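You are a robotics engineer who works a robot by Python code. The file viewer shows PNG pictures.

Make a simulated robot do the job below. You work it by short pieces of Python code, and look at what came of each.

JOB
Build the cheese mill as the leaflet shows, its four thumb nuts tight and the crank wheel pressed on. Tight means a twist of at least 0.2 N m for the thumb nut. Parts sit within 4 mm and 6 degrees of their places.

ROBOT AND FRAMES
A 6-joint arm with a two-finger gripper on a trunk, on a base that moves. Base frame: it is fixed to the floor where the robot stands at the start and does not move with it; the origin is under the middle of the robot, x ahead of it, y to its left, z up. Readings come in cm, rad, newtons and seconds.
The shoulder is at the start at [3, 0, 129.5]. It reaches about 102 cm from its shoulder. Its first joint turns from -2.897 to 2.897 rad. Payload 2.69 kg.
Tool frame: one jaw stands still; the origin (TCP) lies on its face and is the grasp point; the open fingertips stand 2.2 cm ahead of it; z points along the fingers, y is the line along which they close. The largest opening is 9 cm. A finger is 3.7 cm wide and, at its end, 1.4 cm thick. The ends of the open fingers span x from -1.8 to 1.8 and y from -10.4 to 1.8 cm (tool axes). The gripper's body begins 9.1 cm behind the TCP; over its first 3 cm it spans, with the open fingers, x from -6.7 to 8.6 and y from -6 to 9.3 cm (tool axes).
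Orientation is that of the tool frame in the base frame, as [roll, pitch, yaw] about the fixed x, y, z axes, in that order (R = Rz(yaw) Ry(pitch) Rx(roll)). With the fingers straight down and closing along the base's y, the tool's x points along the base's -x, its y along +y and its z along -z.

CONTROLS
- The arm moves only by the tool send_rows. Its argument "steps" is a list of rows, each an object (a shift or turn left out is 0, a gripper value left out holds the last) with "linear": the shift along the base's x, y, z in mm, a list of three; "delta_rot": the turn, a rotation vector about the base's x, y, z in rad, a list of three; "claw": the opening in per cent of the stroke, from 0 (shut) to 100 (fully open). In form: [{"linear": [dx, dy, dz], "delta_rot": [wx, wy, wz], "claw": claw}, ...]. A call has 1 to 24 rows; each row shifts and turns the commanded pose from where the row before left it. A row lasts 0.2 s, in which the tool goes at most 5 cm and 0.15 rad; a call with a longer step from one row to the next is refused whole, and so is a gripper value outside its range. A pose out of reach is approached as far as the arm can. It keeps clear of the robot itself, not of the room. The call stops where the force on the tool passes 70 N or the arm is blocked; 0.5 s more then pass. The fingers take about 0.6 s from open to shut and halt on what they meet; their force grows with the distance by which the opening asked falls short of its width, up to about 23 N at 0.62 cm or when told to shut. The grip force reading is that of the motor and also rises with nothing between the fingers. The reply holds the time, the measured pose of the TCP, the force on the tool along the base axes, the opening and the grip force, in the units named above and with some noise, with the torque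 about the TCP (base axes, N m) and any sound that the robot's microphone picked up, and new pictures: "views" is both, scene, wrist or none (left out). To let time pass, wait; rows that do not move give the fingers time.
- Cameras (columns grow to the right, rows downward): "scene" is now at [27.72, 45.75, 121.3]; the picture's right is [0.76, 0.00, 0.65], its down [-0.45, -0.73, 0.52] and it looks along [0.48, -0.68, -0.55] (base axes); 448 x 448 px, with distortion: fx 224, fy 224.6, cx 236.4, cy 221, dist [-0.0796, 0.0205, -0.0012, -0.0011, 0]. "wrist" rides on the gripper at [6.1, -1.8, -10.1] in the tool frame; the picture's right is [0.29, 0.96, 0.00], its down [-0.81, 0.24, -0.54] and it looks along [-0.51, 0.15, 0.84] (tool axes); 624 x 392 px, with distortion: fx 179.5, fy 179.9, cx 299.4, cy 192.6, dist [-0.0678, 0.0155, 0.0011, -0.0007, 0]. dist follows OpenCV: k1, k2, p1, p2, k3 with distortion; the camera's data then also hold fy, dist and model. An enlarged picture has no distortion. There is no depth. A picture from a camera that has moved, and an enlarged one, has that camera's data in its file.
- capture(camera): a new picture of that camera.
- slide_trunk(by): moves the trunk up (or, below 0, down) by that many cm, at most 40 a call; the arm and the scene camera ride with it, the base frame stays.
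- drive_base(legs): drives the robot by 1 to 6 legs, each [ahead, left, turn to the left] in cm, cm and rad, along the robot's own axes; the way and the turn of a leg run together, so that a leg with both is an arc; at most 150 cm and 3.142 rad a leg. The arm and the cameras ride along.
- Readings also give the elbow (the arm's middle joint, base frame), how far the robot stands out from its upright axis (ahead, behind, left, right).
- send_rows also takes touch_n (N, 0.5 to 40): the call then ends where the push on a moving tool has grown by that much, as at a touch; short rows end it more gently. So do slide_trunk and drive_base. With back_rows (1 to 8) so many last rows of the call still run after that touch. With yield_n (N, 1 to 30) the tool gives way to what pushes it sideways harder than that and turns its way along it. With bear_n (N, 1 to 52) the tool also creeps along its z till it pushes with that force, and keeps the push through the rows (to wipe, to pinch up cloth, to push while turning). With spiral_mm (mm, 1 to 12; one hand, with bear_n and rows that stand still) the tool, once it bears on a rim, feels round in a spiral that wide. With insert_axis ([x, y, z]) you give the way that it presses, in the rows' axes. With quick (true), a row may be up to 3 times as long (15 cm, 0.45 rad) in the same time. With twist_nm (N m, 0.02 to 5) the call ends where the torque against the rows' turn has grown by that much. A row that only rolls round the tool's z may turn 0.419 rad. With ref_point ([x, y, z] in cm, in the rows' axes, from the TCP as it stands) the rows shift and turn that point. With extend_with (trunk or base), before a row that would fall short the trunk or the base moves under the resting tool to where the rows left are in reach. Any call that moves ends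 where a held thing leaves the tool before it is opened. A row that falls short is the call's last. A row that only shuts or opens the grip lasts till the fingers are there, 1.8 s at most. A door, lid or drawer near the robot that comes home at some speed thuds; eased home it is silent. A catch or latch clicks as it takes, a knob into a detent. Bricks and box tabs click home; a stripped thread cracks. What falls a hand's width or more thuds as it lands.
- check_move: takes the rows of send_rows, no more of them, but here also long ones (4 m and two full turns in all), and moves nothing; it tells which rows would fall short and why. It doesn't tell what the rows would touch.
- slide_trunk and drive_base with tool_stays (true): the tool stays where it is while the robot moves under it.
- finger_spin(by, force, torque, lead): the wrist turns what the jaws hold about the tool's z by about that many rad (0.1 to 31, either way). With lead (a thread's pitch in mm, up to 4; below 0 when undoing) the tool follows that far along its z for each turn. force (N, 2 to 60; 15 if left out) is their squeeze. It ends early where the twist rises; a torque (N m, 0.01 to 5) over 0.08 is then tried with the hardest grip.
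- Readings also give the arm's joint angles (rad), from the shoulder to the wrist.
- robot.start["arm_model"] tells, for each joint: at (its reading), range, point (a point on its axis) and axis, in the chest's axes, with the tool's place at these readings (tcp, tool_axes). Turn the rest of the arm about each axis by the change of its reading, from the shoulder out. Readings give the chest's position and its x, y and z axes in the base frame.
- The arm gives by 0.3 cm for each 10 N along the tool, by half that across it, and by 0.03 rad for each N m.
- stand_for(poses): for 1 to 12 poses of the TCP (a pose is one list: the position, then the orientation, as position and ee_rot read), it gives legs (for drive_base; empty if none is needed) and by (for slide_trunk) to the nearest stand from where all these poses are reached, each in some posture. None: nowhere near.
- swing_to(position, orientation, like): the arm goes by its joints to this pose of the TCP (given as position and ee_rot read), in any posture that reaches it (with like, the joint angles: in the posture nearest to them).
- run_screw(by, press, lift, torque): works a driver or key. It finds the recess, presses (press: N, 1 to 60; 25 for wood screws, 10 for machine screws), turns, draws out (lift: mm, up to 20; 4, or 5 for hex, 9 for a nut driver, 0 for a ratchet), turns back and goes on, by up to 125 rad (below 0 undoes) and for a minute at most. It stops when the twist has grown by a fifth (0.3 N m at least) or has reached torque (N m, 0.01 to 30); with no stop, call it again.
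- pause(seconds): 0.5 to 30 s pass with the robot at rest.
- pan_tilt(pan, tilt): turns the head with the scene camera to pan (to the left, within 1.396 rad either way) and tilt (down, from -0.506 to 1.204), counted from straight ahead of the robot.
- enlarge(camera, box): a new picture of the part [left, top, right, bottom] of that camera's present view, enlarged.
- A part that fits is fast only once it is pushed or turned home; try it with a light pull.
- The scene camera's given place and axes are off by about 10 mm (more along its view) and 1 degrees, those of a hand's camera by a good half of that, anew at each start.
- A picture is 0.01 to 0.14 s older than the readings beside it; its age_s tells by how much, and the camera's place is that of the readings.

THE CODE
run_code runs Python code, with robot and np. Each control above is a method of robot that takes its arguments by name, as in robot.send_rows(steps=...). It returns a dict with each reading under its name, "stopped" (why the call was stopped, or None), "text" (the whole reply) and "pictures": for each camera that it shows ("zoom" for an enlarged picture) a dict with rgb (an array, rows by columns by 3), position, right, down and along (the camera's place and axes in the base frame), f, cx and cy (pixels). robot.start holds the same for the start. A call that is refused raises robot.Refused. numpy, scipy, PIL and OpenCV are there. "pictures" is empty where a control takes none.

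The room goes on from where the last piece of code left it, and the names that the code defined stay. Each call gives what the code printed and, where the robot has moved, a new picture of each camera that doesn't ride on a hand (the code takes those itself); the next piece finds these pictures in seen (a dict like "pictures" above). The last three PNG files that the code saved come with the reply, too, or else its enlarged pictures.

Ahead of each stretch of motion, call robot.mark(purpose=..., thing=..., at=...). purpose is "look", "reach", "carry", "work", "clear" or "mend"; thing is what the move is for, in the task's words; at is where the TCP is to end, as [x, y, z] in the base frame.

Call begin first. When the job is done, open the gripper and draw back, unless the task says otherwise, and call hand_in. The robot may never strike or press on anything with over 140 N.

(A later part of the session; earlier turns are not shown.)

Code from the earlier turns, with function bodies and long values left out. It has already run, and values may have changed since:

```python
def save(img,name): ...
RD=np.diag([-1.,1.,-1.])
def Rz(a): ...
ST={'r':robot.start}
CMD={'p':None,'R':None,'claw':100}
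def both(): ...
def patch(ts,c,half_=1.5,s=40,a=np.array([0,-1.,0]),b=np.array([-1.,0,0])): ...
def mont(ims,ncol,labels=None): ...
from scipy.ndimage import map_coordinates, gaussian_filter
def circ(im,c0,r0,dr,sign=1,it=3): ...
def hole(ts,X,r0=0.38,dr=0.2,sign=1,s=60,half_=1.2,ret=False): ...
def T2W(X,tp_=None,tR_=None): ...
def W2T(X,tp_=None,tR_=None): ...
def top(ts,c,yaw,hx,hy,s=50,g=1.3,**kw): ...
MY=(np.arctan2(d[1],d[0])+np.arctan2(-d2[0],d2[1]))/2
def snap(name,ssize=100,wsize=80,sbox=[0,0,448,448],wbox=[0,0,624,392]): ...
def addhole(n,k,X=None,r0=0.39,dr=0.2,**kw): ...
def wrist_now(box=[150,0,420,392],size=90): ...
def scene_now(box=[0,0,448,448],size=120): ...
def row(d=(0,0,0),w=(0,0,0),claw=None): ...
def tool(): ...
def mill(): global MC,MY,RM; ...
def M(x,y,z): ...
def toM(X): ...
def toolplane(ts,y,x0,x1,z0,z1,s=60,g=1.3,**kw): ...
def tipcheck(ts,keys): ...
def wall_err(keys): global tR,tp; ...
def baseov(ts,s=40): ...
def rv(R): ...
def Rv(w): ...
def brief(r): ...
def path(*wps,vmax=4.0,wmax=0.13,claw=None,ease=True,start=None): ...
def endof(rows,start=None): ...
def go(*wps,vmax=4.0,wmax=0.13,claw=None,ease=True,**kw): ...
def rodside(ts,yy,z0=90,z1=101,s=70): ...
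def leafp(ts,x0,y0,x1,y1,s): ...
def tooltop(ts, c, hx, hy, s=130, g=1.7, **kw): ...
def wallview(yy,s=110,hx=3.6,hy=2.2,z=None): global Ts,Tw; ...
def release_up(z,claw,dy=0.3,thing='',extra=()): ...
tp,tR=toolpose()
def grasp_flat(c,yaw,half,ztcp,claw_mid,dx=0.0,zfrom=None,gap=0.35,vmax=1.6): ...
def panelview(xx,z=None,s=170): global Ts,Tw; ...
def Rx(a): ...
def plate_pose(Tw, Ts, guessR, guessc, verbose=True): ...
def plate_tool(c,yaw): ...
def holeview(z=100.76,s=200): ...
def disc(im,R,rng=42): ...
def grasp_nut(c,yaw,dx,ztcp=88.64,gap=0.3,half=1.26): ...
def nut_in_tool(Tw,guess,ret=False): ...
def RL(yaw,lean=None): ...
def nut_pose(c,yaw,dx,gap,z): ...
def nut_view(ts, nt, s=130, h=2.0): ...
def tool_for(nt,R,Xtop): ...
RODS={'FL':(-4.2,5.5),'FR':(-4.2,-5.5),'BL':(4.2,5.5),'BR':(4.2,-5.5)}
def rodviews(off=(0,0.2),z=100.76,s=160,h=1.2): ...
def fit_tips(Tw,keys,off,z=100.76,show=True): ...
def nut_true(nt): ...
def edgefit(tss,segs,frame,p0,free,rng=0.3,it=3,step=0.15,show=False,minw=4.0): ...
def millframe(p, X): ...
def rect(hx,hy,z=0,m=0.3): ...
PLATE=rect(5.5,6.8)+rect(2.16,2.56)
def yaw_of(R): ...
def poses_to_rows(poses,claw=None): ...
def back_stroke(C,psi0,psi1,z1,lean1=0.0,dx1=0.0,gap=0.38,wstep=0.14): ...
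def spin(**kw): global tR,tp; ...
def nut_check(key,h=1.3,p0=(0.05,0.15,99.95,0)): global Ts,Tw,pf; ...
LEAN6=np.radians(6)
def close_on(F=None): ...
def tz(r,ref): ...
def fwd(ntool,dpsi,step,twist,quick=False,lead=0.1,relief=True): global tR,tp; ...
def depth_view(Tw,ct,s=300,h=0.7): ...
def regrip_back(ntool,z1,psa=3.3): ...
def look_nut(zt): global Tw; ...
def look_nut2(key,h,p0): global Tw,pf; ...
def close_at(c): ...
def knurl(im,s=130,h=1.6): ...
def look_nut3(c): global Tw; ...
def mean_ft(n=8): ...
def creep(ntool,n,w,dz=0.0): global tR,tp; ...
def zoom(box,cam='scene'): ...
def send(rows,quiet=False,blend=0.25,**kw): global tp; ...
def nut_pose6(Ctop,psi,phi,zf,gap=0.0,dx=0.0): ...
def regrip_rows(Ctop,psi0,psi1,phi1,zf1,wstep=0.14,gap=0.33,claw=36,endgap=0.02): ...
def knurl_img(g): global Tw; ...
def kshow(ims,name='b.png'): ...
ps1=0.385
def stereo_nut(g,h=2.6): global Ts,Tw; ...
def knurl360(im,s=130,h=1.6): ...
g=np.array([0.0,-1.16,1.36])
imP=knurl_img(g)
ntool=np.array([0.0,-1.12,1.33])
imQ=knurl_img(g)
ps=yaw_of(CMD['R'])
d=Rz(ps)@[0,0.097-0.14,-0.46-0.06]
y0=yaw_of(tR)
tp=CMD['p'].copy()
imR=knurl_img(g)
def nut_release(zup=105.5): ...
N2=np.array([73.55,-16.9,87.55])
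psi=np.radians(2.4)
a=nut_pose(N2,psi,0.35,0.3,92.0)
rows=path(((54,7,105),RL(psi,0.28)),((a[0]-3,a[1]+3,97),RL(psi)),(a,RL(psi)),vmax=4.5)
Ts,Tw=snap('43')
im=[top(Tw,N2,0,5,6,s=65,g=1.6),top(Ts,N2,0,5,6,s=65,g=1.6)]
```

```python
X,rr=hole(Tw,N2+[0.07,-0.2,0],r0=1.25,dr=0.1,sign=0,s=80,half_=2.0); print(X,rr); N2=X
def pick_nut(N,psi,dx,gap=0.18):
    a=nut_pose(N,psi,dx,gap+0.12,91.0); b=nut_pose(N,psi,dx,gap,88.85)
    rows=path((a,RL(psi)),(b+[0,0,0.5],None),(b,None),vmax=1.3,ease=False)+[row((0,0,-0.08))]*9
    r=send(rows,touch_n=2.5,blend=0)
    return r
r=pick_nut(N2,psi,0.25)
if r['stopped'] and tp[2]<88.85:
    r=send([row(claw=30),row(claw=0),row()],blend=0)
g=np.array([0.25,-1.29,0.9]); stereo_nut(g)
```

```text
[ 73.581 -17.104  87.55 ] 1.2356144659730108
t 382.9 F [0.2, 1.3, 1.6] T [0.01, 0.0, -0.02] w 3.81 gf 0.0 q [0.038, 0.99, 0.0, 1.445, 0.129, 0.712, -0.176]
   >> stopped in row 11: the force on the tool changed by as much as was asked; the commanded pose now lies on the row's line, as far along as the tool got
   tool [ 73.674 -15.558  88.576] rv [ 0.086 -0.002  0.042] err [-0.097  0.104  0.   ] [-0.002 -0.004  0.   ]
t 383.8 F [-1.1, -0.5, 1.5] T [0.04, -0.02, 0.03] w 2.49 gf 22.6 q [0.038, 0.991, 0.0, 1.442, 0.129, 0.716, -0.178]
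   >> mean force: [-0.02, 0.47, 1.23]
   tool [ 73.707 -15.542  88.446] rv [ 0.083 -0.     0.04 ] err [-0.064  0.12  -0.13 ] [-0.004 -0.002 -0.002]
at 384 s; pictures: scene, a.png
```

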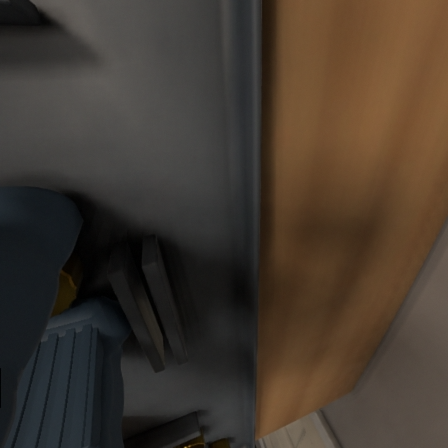

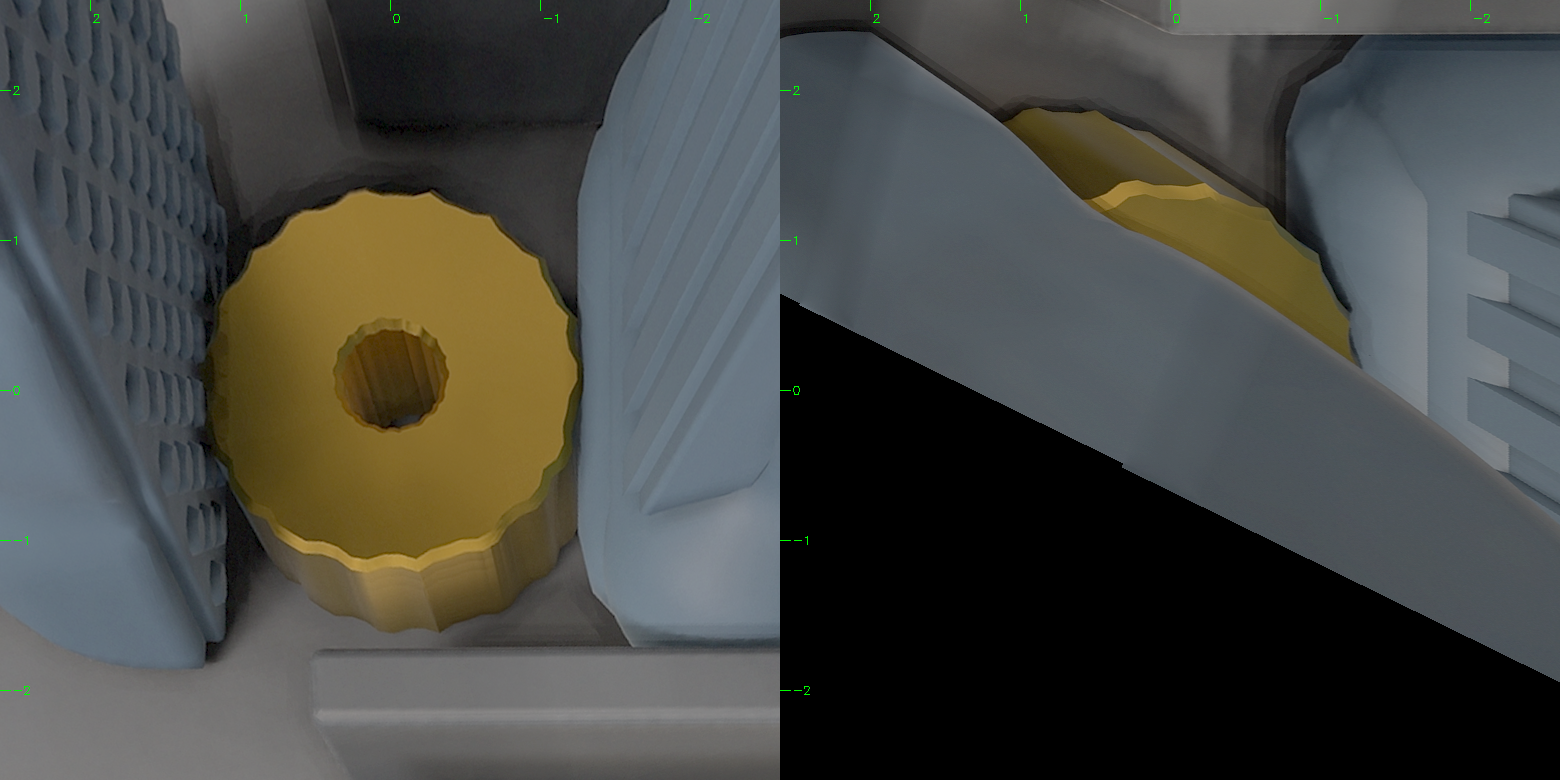

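```python
nt=np.array([0.15,-1.30,0.90]); PF=np.array([-0.3,0.02,99.98,-0.015]); PRO=0.72; NH=1.2
def rod_tip(key,pf=None): 
    pf=PF if pf is None else pf
    return millframe(pf,np.array([*RODS[key],PRO]))
key='BL'; tipW=rod_tip(key)
pH=tool_for(nt,RL(3.3),tipW+[0,0,NH+0.9]); print(pH)
robot.mark(purpose='carry',thing='thumb nut',at=[float(pH[0]),float(pH[1]),float(pH[2]-1.3)])
p0=CMD['p']
rows=path((p0+[0,0,1.2],None),(p0+[-0.3,0.5,4.0],RL(psi+0.05)),vmax=2.0,ease=False)
rows+=path(((68,-3,101),RL(1.0)),((59,15,106.5),RL(2.2)),(pH+[0.6,-1.5,2.0],RL(3.1)),(pH,RL(3.3)),vmax=4.0,wmax=0.148,start=endof(rows))
print(len(rows),robot.check_move(steps=rows[:24])['text'])
r=send(rows+[row()],blend=0.5)
Ts,Tw=snap('44')
pf=edgefit([Tw],PLATE,millframe,PF,[0,1,2,3],rng=0.45,show=True); print(pf)
im=[top(Tw,millframe(PF,np.array([0,0,PRO])),MY+PF[3],8,9,s=45),top(Ts,millframe(PF,np.array([0,0,PRO])),MY+PF[3],8,9,s=45)]
save(mont(im,2),'b.png'); stereo_nut(nt,2.0)
```

```text
[ 54.013  27.083 103.81 ]
26 every row is in reach
t 390.8 F [0.4, -0.7, 0.1] T [-0.03, 0.0, 0.02] w 2.49 gf 22.9 q [-0.791, 0.721, 0.0, 1.506, -0.084, 0.962, -2.459]
   tool [ 54.001  27.237 103.624] rv [ 0.007 -0.127 -2.981] err [ 0.036  0.038 -0.103] [ 0.  0. -0.]
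inliers [(86, 86, -0.002), (39, 45, -0.001), (31, 69, 0.004), (43, 47, 0.002), (11, 16, 0.007), (7, 14, -0.009), (12, 24, -0.006), (1, 1, 0.011)]
[ -0.247   0.094 100.066  -0.016]
at 391 s; pictures: scene, b.png, a.png
```

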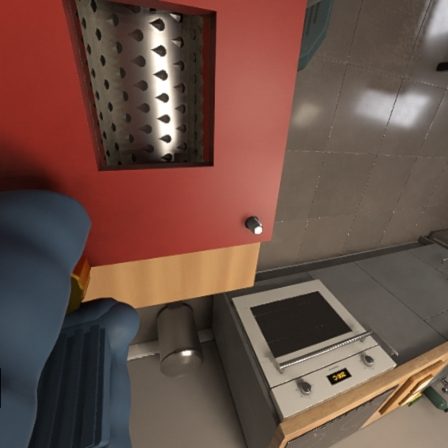

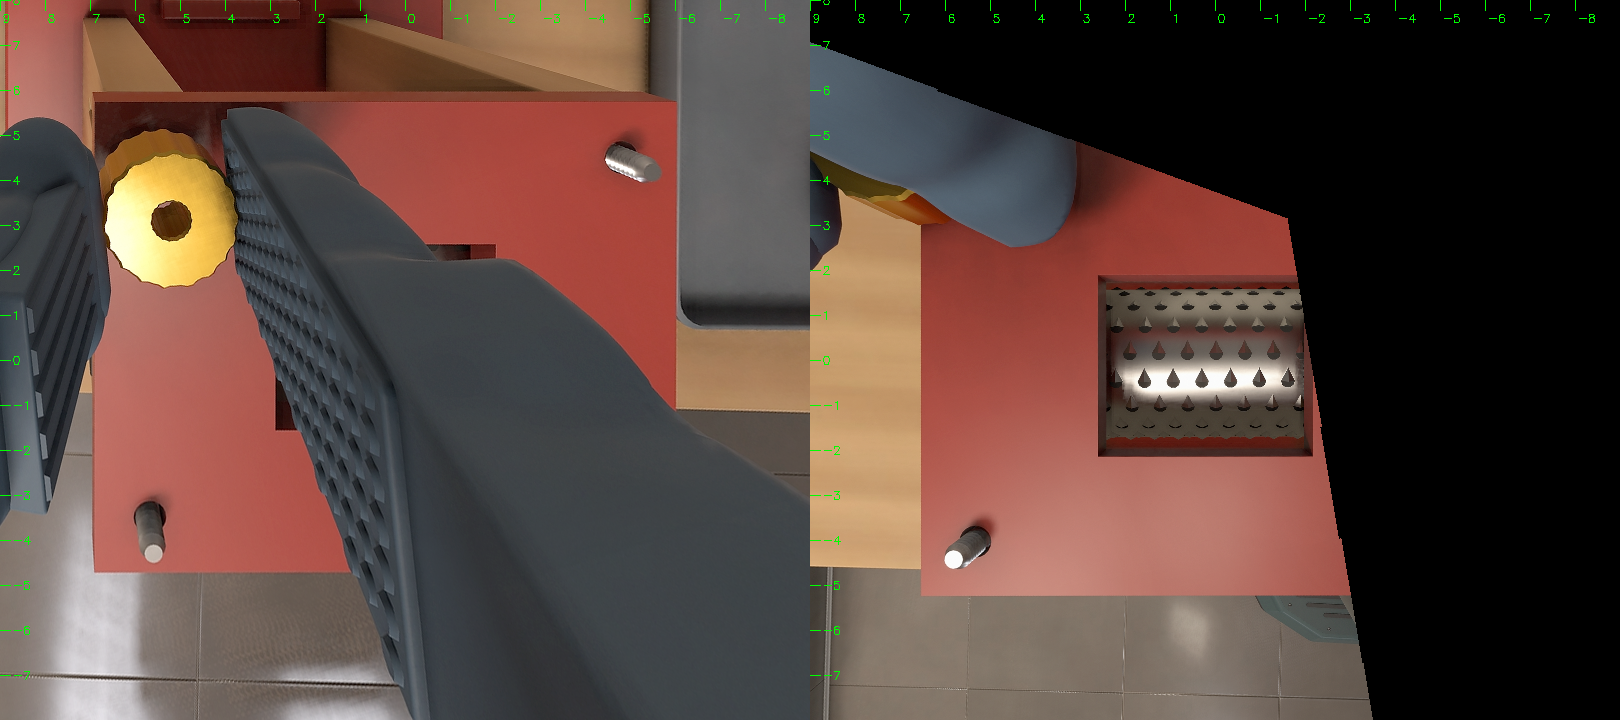

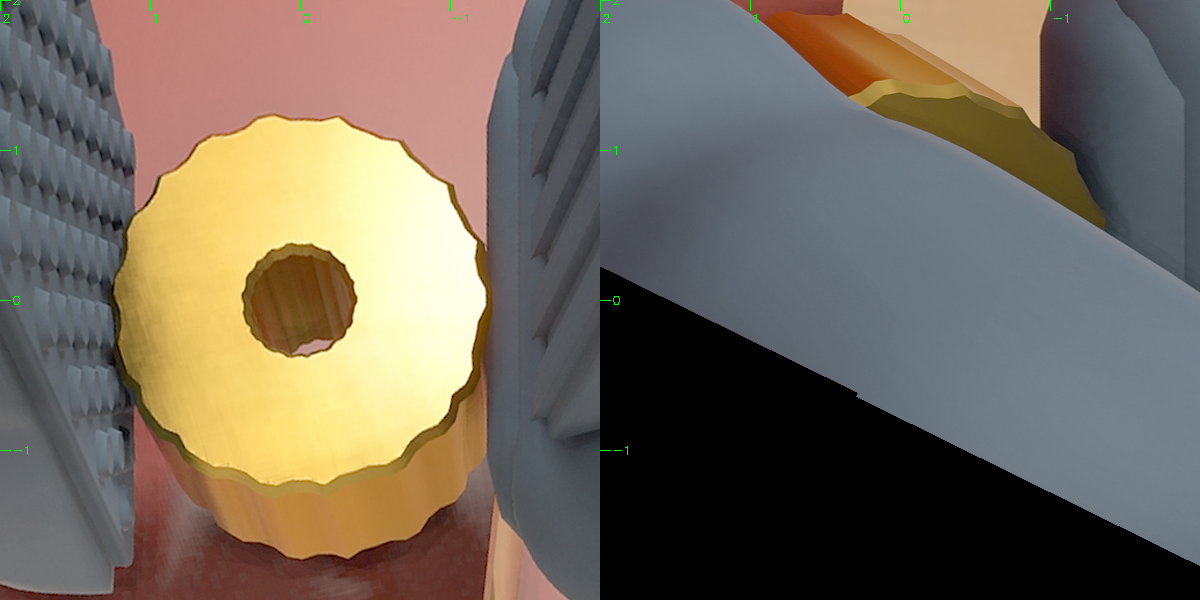

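```python
def locate_rod(Tw,key,others,pf):
    z=pf[2]+PRO; offs=[]
    for k in others:
        X=rod_tip(k,pf); s=160;h=0.8; im=patch(Tw,X,h,s)
        c,sc=disc(im,0.195*s,rng=25); c,r=circ(im,c,0.195*s,4,0,it=2)
        d=np.array([-(c[1]/s-h),-(c[0]/s-h),0]); offs.append(d); print(k,np.round(d,3),round(r/s,3))
    return rod_tip(key,pf)+np.mean(offs,0)
tipW=locate_rod(Tw,'BL',['FL','BR'],pf); PF=pf.copy()
d=tipW+[0,0,NH]-T2W(nt); print('to go',d)
rows=[row((d[0],d[1],0.35*d[2])),row((0,0,0.35*d[2])),row((0,0,0.3*d[2]))]+[row((0,0,-0.07))]*9
r=send(rows,touch_n=2.5,blend=0)
print('sunk',tipW[2]+NH-T2W(nt)[2]); stereo_nut(nt,2.0)
```

```text
FL [-0.051  0.031  0.   ] 0.198
BR [-0.044  0.022  0.   ] 0.2
to go [ 0.056 -0.017 -0.733]
t 393.3 F [-0.6, 0.0, -0.6] T [0.08, -0.01, -0.03] w 2.49 gf 23.5 q [-0.792, 0.731, 0.0, 1.508, -0.084, 0.949, -2.456]
   >> stopped in row 10: the force on the tool changed by as much as was asked; the commanded pose now lies on the row's line, as far along as the tool got
   tool [ 53.848  27.273 102.89 ] rv [ 0.006 -0.129 -2.981] err [-0.173  0.092  0.   ] [-0.001  0.001 -0.001]
sunk 0.1048467643246056
at 393 s; pictures: scene, a.png
```

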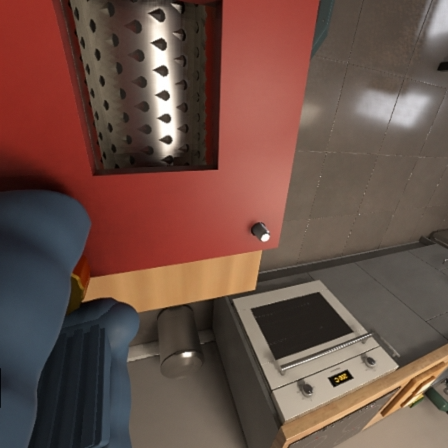

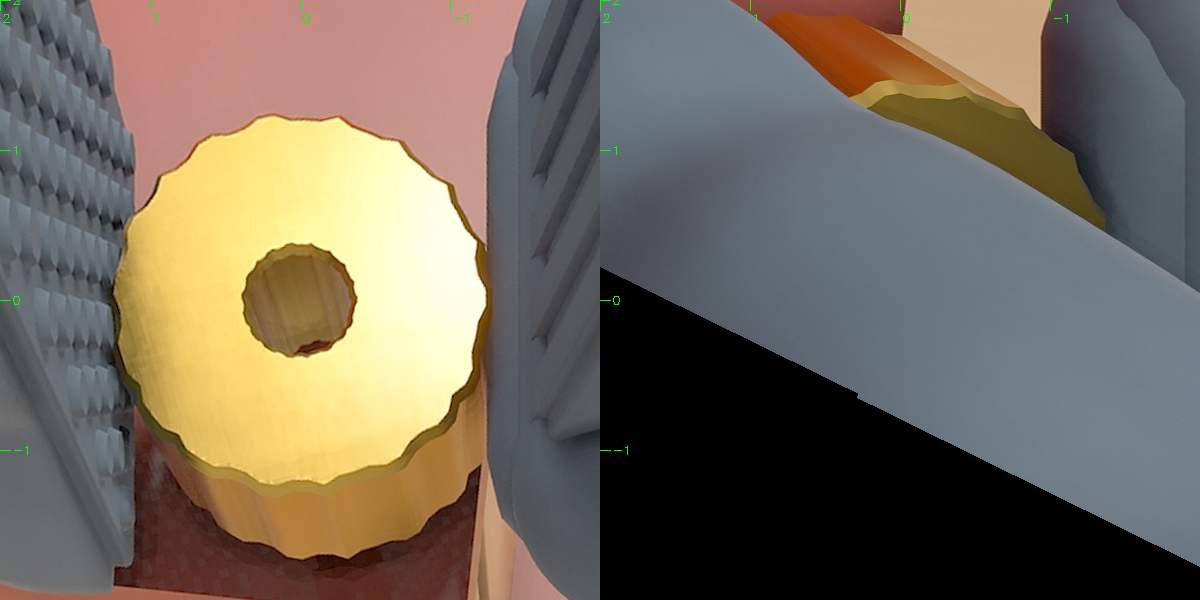

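```python
Tw=wrist_now([0,0,624,392],80)
pf=edgefit([Tw],PLATE,millframe,PF,[0,1,2,3],rng=0.3,show=True); print(pf)
tipW=locate_rod(Tw,'BL',['FL','BR'],pf)
print('to go',tipW+[0,0,NH]-T2W(nt))
```

```text
inliers [(80, 86, -0.001), (46, 46, -0.001), (29, 69, -0.001), (46, 47, 0.0), (1, 27, 0.059), (6, 10, 0.013), (12, 24, -0.005), (0, 0, None)]
[ -0.171  -0.011 100.036  -0.015]
FL [-0.058  0.03   0.   ] 0.198
BR [-0.032  0.026  0.   ] 0.194
to go [ 0.082 -0.095  0.075]
at 393 s; pictures: 4927_zoom.png, 4928_zoom.png, 4929_zoom.png
```

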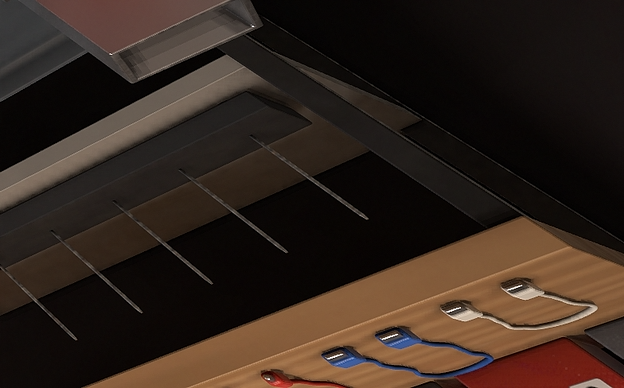

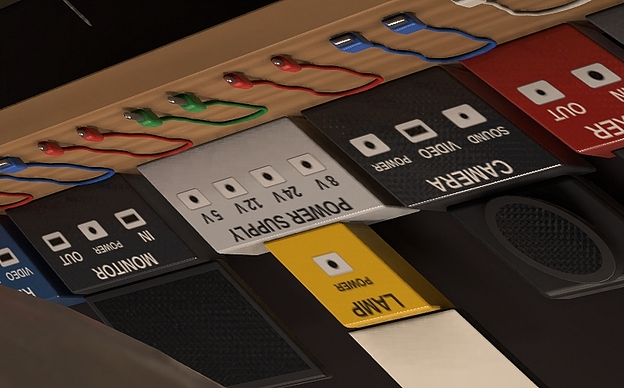

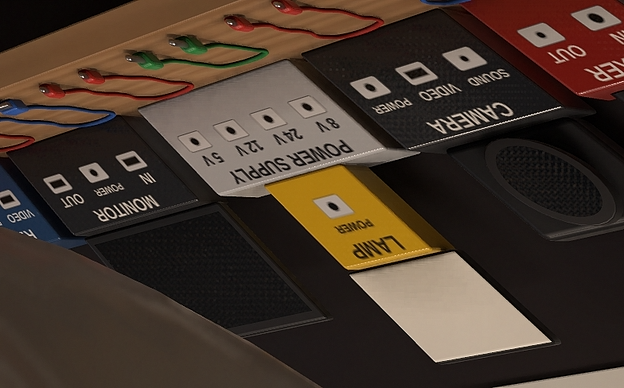

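```python
def rod_state(key,others):
    global Tw,PF,tipW
    Tw=wrist_now([0,0,624,392],80)
    PF=edgefit([Tw],PLATE,millframe,PF,[0,1,2,3],rng=0.3); print('plate',PF)
    tipW=locate_rod(Tw,key,others,PF); d=tipW+[0,0,NH]-T2W(nt); print('to go',d); return d
r=send([row((0.075,-0.085,0.0))]+[row((0,0,-0.07))]*8,touch_n=3.0,blend=0)
d=rod_state('BL',['FL','BR']); stereo_nut(nt,2.0)
```

```text
t 394.6 F [-0.4, 0.3, -0.8] T [-0.02, 0.0, -0.01] w 2.44 gf 23.6 q [-0.791, 0.731, 0.0, 1.51, -0.086, 0.948, -2.456]
   >> stopped in row 4: the force on the tool changed by as much as was asked; the commanded pose now lies on the row's line, as far along as the tool got
   tool [ 53.856  27.228 102.904] rv [ 0.007 -0.129 -2.981] err [-0.24   0.132  0.   ] [-0.001 -0.    -0.001]
plate [ -0.116  -0.049 100.048  -0.015]
FL [-0.055  0.026  0.   ] 0.198
BR [-0.032  0.027  0.   ] 0.194
to go [ 0.065 -0.046  0.073]
at 395 s; pictures: scene, a.png
```

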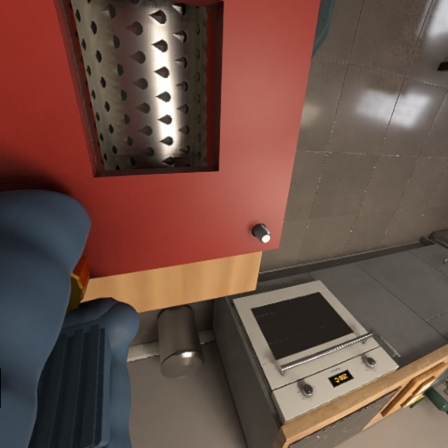

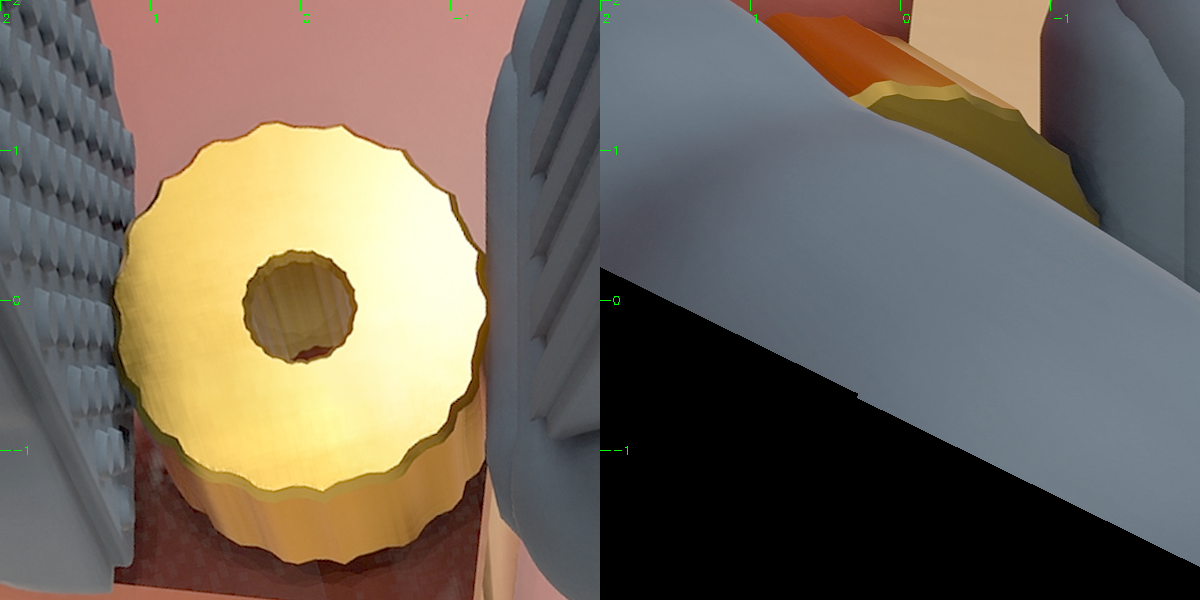

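```python
nt=nt+[0.04,0,0]
r=send([row((0.03,-0.05,0.0)),row((0.02,-0.04,0.0))]+[row()]*4,bear_n=3.0,insert_axis=[0,0,-1])
d=rod_state('BL',['FL','BR']); stereo_nut(nt,2.0)
```

```text
t 395.9 F [-1.2, 0.2, 2.8] T [-0.01, 0.03, 0.01] w 2.47 gf 23.3 q [-0.789, 0.737, 0.0, 1.51, -0.084, 0.944, -2.459]
   >> mean force: [-1.05, 0.11, 2.57]
   tool [ 54.052  27.226 102.52 ] rv [ 0.009 -0.125 -2.982] err [0. 0. 0.] [0. 0. 0.]
plate [  0.145   0.215 100.135  -0.014]
FL [-0.071  0.018  0.   ] 0.193
BR [0.015 0.007 0.   ] 0.196
to go [0.32  0.087 0.54 ]
at 396 s; pictures: scene, a.png
```

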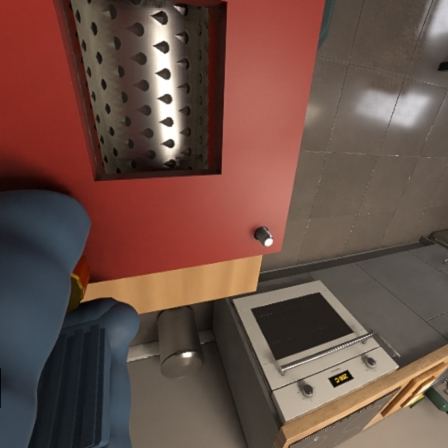

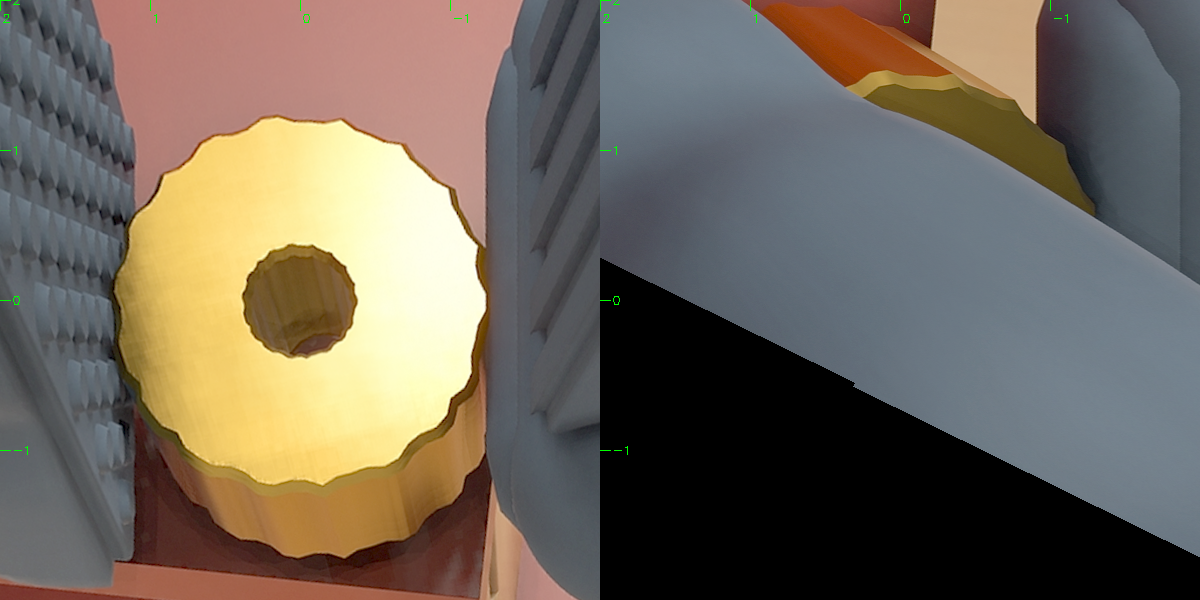

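```python
def first_stroke(ntool,total=5.15):
    global tp
    robot.mark(purpose='work',thing='thumb nut',at=[float(x) for x in CMD['p']])
    ref=CMD['R']@ntool
    r=send([row(w=(0,0,-0.148))]*24,bear_n=3.0,insert_axis=[0,0,-1],ref_point=[float(x) for x in ref],twist_nm=0.15)
    if not r['stopped']:
        r=fwd(ntool,total-24*0.148,0.2,0.15,quick=True); tp=CMD['p'].copy()
    return r
ntool=np.array([0.22,-1.235,0.88])
r=first_stroke(ntool)
Tw=wrist_now([0,0,624,392],80)
PF=edgefit([Tw],PLATE,millframe,[-0.22,0.05,100.0,-0.015],[0,1,2,3],rng=0.4,show=True); print('plate',PF)
im=top(Tw,millframe(PF,np.array([0,0,0.])),MY+PF[3],8,9,s=45); save(im,'b.png')
print('nut by plate',W2T(millframe(PF,np.array([*RODS['BL'],1.48]))))
stereo_nut(nt,2.0)
```

```text
t 401.2 F [-2.0, 3.0, 1.8] T [0.03, 0.04, 0.04] w 2.42 gf 23.2 q [-0.764, 0.717, 0.0, 1.548, 0.066, 0.805, 0.981]
   tool [ 54.585  29.36  102.553] rv [ 0.086 -0.01  -0.26 ] err [0. 0. 0.] [0. 0. 0.]
t 403.1 F [-1.5, 4.3, 1.1] T [0.07, -0.04, 0.03] w 2.44 gf 23.0 q [-0.787, 0.712, 0.0, 1.557, -0.099, 0.826, 2.709]
   tool [ 55.072  27.735 102.583] yaw -1.855 err [-0.026 -0.056  0.055] twist about nut 0.067
inliers [(46, 76, 0.001), (23, 30, -0.008), (43, 52, 0.003), (50, 57, -0.006), (29, 29, 0.013), (16, 17, -0.013), (10, 15, 0.0), (24, 24, 0.006)]
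plate [-0.25  -0.016 99.967 -0.015]
nut by plate [ 0.159 -1.257  0.975]
at 403 s; pictures: scene, b.png, a.png
```

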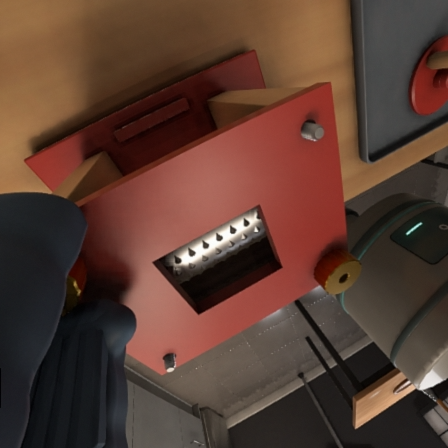

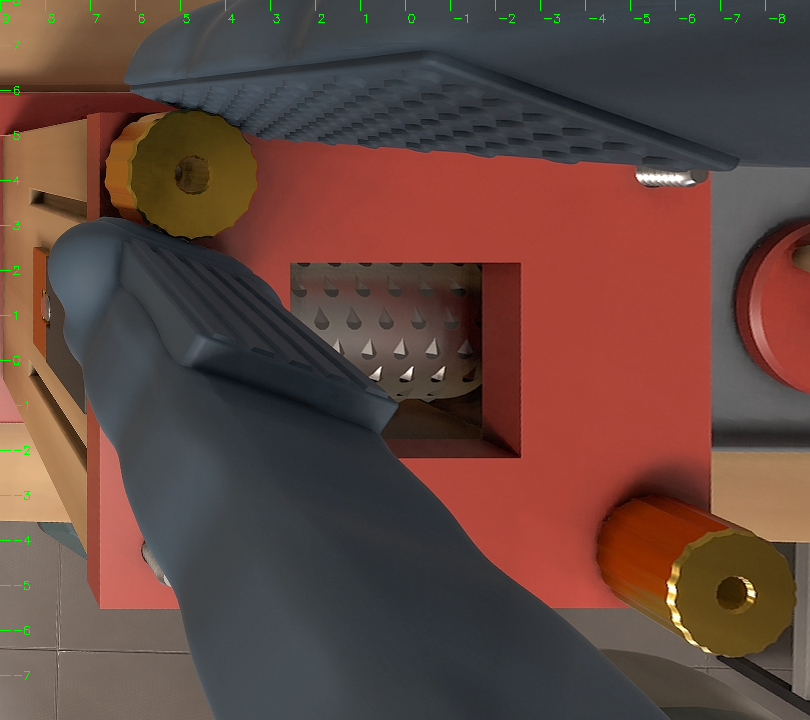

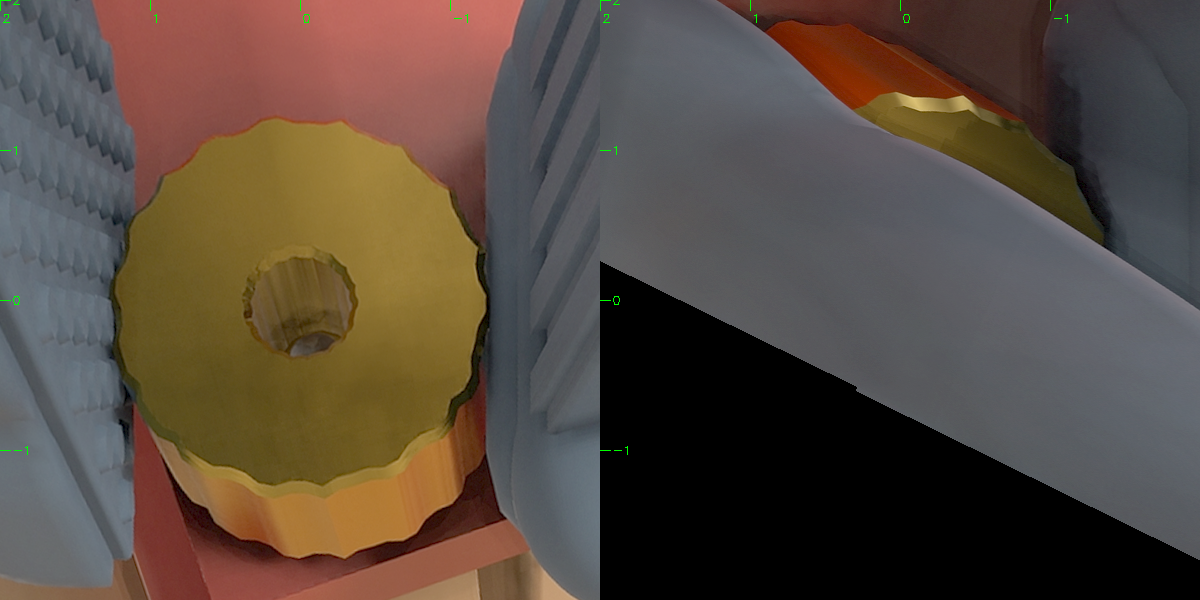

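```python
def find_nut(X0,rng=0.45):
    global Tw
    Tw=wrist_now([220,100,360,240],70); s=80; h=2.0
    im=patch(Tw,X0,h,s).astype(np.float32); g=gaussian_filter(im,(1.2,1.2,0)); gy,gx=np.gradient(g,axis=(0,1))
    k=int(rng*s); cx,cy=np.meshgrid(np.arange(-k,k+1.0)+h*s,np.arange(-k,k+1.0)+h*s); sc=np.zeros(cx.shape)
    for R,wt in((0.365,1.0),(1.21,1.0)):
        for t in np.linspace(0,2*np.pi,48,endpoint=False):
            px,py=cx+R*s*np.cos(t),cy+R*s*np.sin(t)
            rad=np.sqrt(sum((map_coordinates(gx[...,c],[py,px],order=1)*np.cos(t)+map_coordinates(gy[...,c],[py,px],order=1)*np.sin(t))**2 for c in range(3)))
            sc+=wt*np.log(1+rad)
    i,j=np.unravel_index(sc.argmax(),sc.shape)
    X=np.asarray(X0,float)+np.array([-(cy[i,j]/s-h),-(cx[i,j]/s-h),0])
    return X
def nut_top(key,d): return millframe(PF,np.array([*RODS[key],PRO+d]))
def stroke(key,d,ntool,zrel=2.30,step=0.215,twist=0.15,quick=True,total=5.15,psa=3.3):
    global tp
    F=np.array(ST['r']['force']); C=(CMD['p']+CMD['R']@ntool+F*[0.013,0.013,0])[:2]
    ps0=yaw_of(CMD['R'])
    if ST['r']['joint angles'][6]<-2.0 and ps0<0: ps0+=2*np.pi
    rows=back_stroke(C,ps0,psa,PF[2]+zrel,lean1=LEAN6,wstep=0.29)
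    rows[-1]['linear']=[float(x) for x in np.array(rows[-1]['linear'])+Rz(psa)@[0,0.3,0]]
    r=send(rows+[row()],quick=True,blend=0,quiet=True); print('back: F',r['force'],'q7',r['joint angles'][6])
    X=find_nut(np.array([C[0],C[1],PF[2]+PRO+d])); c=W2T(X); print('nut in tool',c)
    im=top(Tw,X,yaw_of(tR),1.6,1.6,s=130,g=1.6,step=0.2)
    gap=-1.29-c[1]; F=np.array(r['force'])
    dd=-CMD['R'][:,1]*gap*[1,1,0]*0.8 if gap>0.03 else (np.array([F[0],F[1],0])*0.013 if np.hypot(F[0],F[1])>1.5 else np.zeros(3))
    r=send([row(dd,claw=29),row(claw=0),row()],blend=0,quiet=True); print('shut: F',r['force'],'w',r['grip_width'])
    ntool=np.array([c[0]+0.03,-1.235,c[2]])
    r=fwd(ntool,total,step,twist,quick=quick,lead=0.04); tp=CMD['p'].copy()
    return r,ntool,im
ims=[]; dN=0.80
for k in range(3):
    r,ntool,im=stroke('BL',dN,ntool); ims.append(im)
    if r['stopped']: break
    dN-=0.082
X=find_nut(T2W(ntool+[-0.03,-0.06,0])); ims.append(top(Tw,X,yaw_of(tR),1.6,1.6,s=130,g=1.6,step=0.2))
save(mont(ims,4),'b.png'); stereo_nut(W2T(X),2.0); print(W2T(X),dN)
```

```text
back: F [0.2, -1.1, 1.1] q7 -2.452
nut in tool [ 0.033 -1.356  0.641]
shut: F [-0.5, -3.0, 0.8] w 2.46
t 415.3 F [-2.9, -1.2, -0.2] T [0.01, -0.02, 0.03] w 2.46 gf 21.7 q [-0.796, 0.721, 0.0, 1.552, -0.124, 0.822, 2.714]
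   tool [ 55.146  27.954 102.293] yaw -1.837 err [-0.038 -0.075  0.059] twist about nut 0.006
back: F [0.3, -3.1, -0.8] q7 -2.456
nut in tool [-0.018 -1.327  0.721]
shut: F [-0.6, -2.9, -0.5] w 2.43
t 427.5 F [-3.1, -1.5, -0.1] T [0.01, -0.01, 0.09] w 2.43 gf 23.4 q [-0.794, 0.723, 0.0, 1.55, -0.12, 0.824, 2.717]
   tool [ 55.13   27.957 102.217] yaw -1.843 err [-0.026 -0.093 -0.017] twist about nut 0.063
back: F [-0.9, -2.6, 1.4] q7 -2.459
nut in tool [-0.011 -1.338  0.8  ]
shut: F [-0.4, -2.4, 1.3] w 2.43
t 438.9 F [-0.5, -1.0, 0.0] T [0.01, -0.03, -0.02] w 2.43 gf 22.9 q [-0.796, 0.719, 0.0, 1.553, -0.124, 0.82, 2.716]
   tool [ 55.062  27.89  102.322] yaw -1.837 err [-0.056 -0.127  0.088] twist about nut -0.033
[ 0.019 -1.278  0.802] 0.5540000000000002
at 439 s; pictures: scene, b.png, a.png
```

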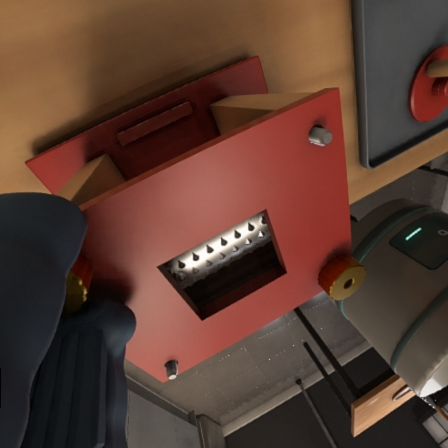

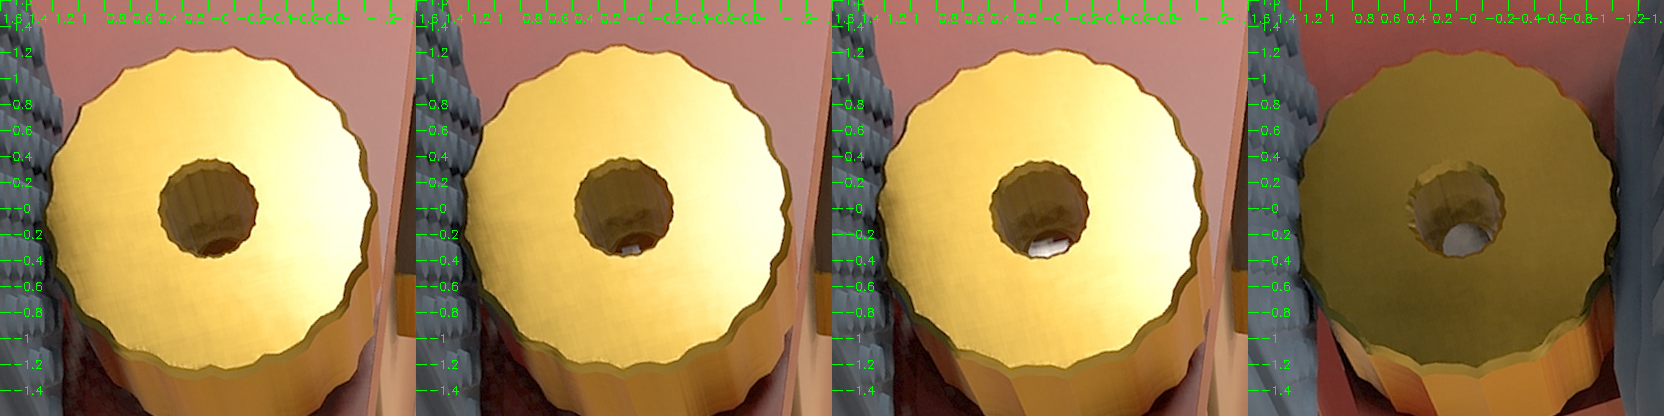

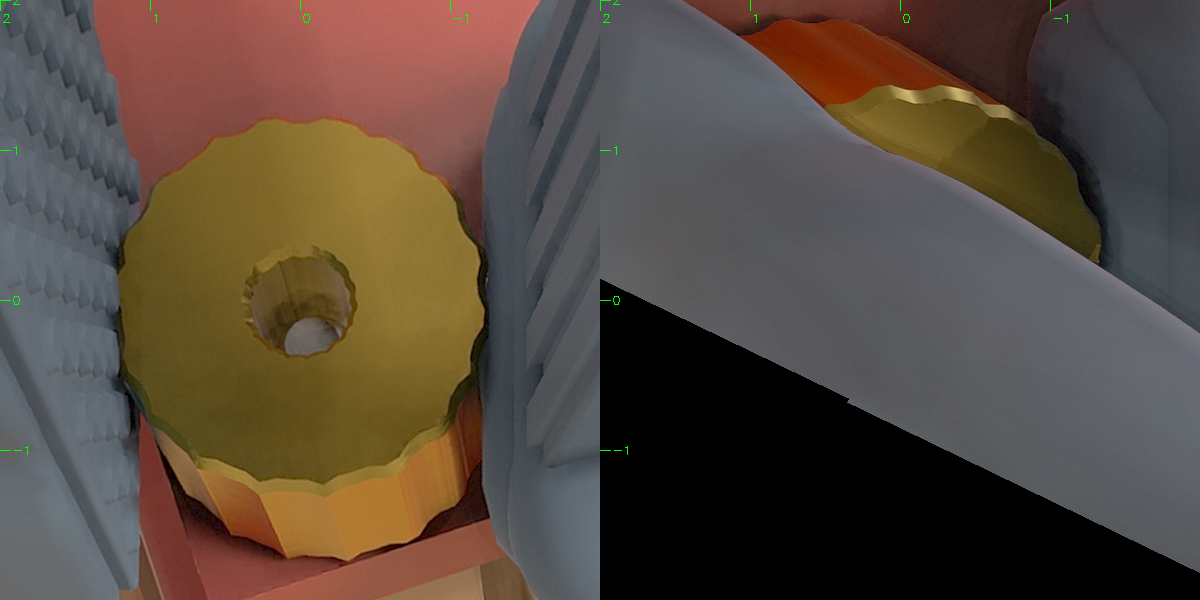

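```python
r,ntool,im=stroke('BL',0.57,ntool,zrel=2.27,step=0.23,twist=0.14,total=5.5,psa=3.6)
X=find_nut(T2W(ntool+[-0.03,-0.06,0])); im2=top(Tw,X,yaw_of(tR),1.6,1.6,s=130,g=1.6,step=0.2)
save(mont([im,im2,depth_view(Tw,W2T(X))],3),'b.png'); print(W2T(X))
```

```text
back: F [0.7, -0.6, 0.0] q7 -2.737
nut in tool [ 0.054 -1.355  0.835]
shut: F [-0.7, -2.7, 1.9] w 2.45
t 450.5 F [-1.5, -3.9, 0.9] T [-0.03, 0.01, -0.02] w 2.39 gf 22.7 q [-0.777, 0.707, 0.0, 1.576, -0.016, 0.756, 1.677]
   >> stopped in row 21: the torque grew by the amount asked; the commanded pose is now the measured one
   tool [ 54.953  28.837 102.225] yaw -0.89 err [0. 0. 0.] twist about nut -0.047
[ 0.171 -1.281  0.836]
at 450 s; pictures: scene, b.png
```

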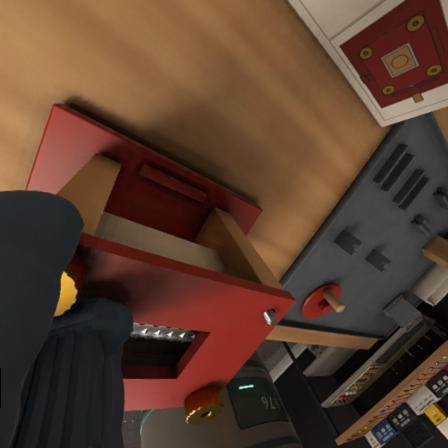

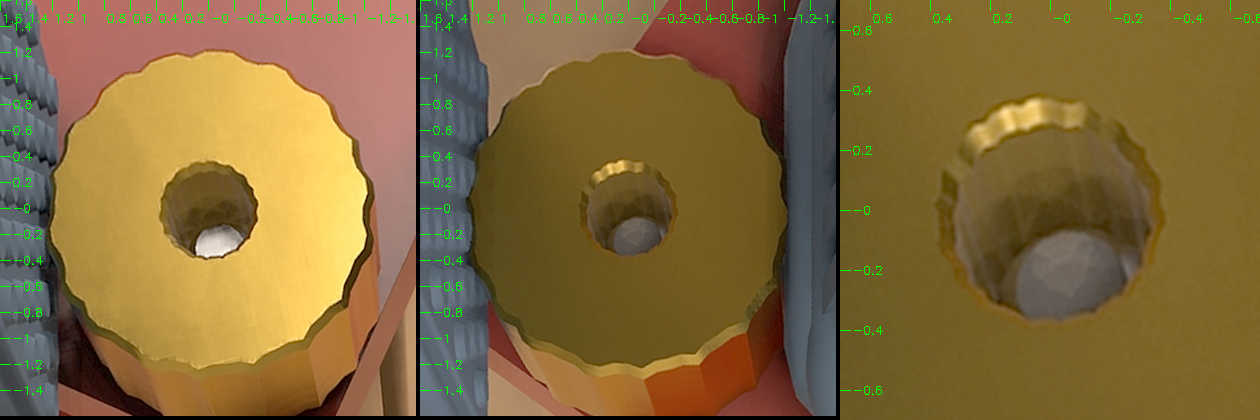

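```python
PHI2=np.radians(20); ZF2=1.68
def lean_regrip(Ctop,ps0,ps1,phi,zf,rise=0.35,wstep=0.14):
    R0=CMD['R']; T0=rv(Rz(-ps0)@R0@RD.T); phi0=T0[0]
    e=R0.T@(Ctop+Rz(ps0)@[0,1.22,0]-CMD['p']); zf0=e[2]; o=Rz(-ps0)@(CMD['p']-nut_pose6(Ctop,ps0,phi0,zf0)[0])
    n=max(3,int(np.ceil(np.hypot(ps1-ps0,phi-phi0)/wstep))); poses=[(CMD['p']+Rz(ps0)@[0,0.25,0.25],R0)]
    for k in range(1,n+1):
        f=k/n; ps=ps0+(ps1-ps0)*f
        P,R=nut_pose6(Ctop,ps,phi0+(phi-phi0)*f,zf0+(zf-zf0)*f,0.25-0.17*f)
        poses.append((P+Rz(ps)@o*(1-f)+[0,0,0.25+(rise-0.25)*f],Rz(ps)@Rv((T0-[phi0,0,0])*(1-f))@Rz(-ps)@R))
    rows=[row(claw=35)]+poses_to_rows(poses); rows[-1]['claw']=30.0
    P,R=nut_pose6(Ctop,ps1,phi,zf,0.03); d=P-poses[-1][0]
    return rows+[row(d*0.6),row(d*0.4),row()]
F=np.array(ST['r']['force'])
Ctop=CMD['p']+CMD['R']@[0.17,-1.21,0.89]+F*[0.013,0.013,0]; print(Ctop,PF[2]+1.2)
ps0=yaw_of(CMD['R']); rows=lean_regrip(Ctop,ps0,0.6,PHI2,ZF2); print(len(rows),robot.check_move(steps=rows)['text'])
r=send(rows,blend=0)
g=W2T(Ctop); print(g); stereo_nut(g)
```

```text
[ 53.964  28.215 101.216] 101.16670804112802
16 every row is in reach
t 454.6 F [-0.1, 0.3, -0.1] T [-0.03, 0.0, 0.01] w 2.72 gf 0.0 q [-0.656, 0.724, 0.0, 1.566, 0.461, 0.883, -0.255]
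   tool [ 53.687  28.773 102.767] rv [0.341 0.103 0.603] err [ 0.104 -0.    -0.027] [ 0.004 -0.002  0.009]
[ 0.012 -1.177  1.25 ]
at 455 s; pictures: scene, a.png
```

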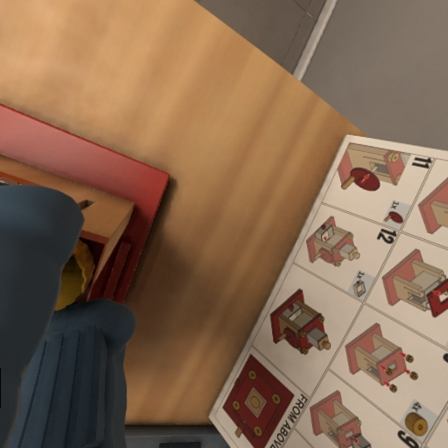

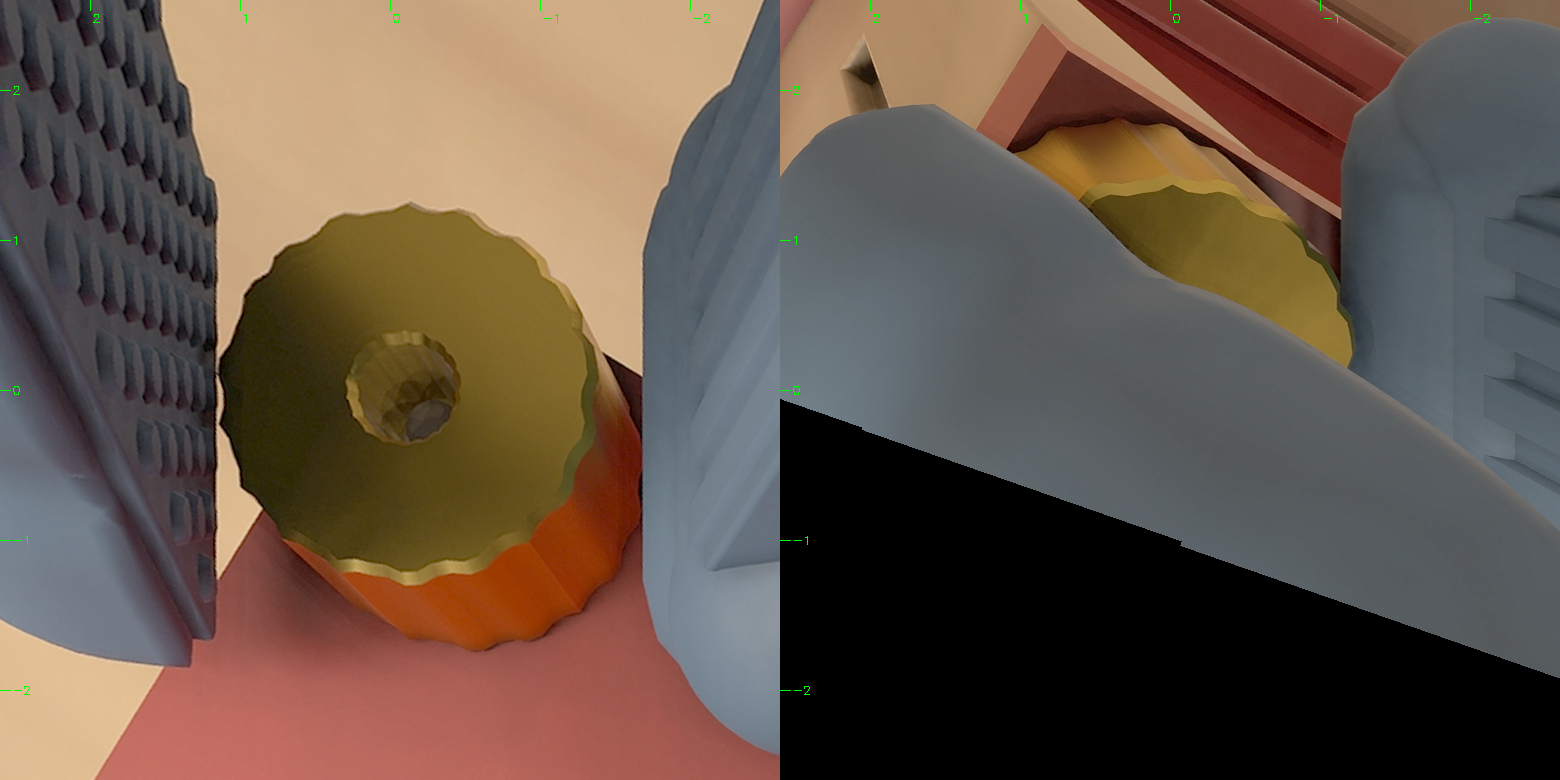

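```python
def knurl_img2(g):
    X=find_nut(T2W(g)); return top(Tw,X,yaw_of(tR),1.6,1.6,s=130,g=1.8,step=5),W2T(X)
ps=0.6
r=send([row(Rz(ps)@[0.03,-0.01,-0.1]),row(claw=0),row()],blend=0)
k0,g=knurl_img2(np.array([0.0,-1.2,1.25])); print(g)
ntool=np.array([g[0]+0.03,-1.15,1.25]); y0=yaw_of(tR); ref=CMD['R']@ntool
r=send([row()]*4+[row(w=(0,0,-0.05))]*20,bear_n=28,insert_axis=[0,0,-1],ref_point=[float(x) for x in ref],twist_nm=0.40)
print('turned',np.degrees(y0-yaw_of(tR)),'twist',tz(r,tR@ntool))
k1,g1=knurl_img2(g); print(g1)
save(np.concatenate([knurl360(i) for i in (k0,k1)],0),'b.png'); stereo_nut(g)
```

```text
t 455.4 F [1.3, -0.9, 0.5] T [0.06, 0.0, 0.04] w 2.31 gf 22.8 q [-0.654, 0.726, 0.0, 1.566, 0.463, 0.883, -0.258]
   >> mean force: [0.11, -0.39, 0.75]
   tool [ 53.805  28.801 102.888] rv [0.344 0.105 0.602] err [0.192 0.02  0.194] [0.006 0.001 0.008]
[-0.007 -1.19   1.254]
t 461.0 F [-2.1, 2.7, 28.4] T [-0.47, 0.19, 0.26] w 2.37 gf 23.1 q [-0.723, 0.625, 0.0, 1.777, 0.351, 0.452, 0.808]
   tool [ 54.391  28.884 102.599] rv [ 0.34  -0.071 -0.377] err [0. 0. 0.] [0. 0. 0.]
turned 56.73807999664573 twist 0.2797152209664599
[-0.033 -1.155  1.266]
at 461 s; pictures: scene, b.png, a.png
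```

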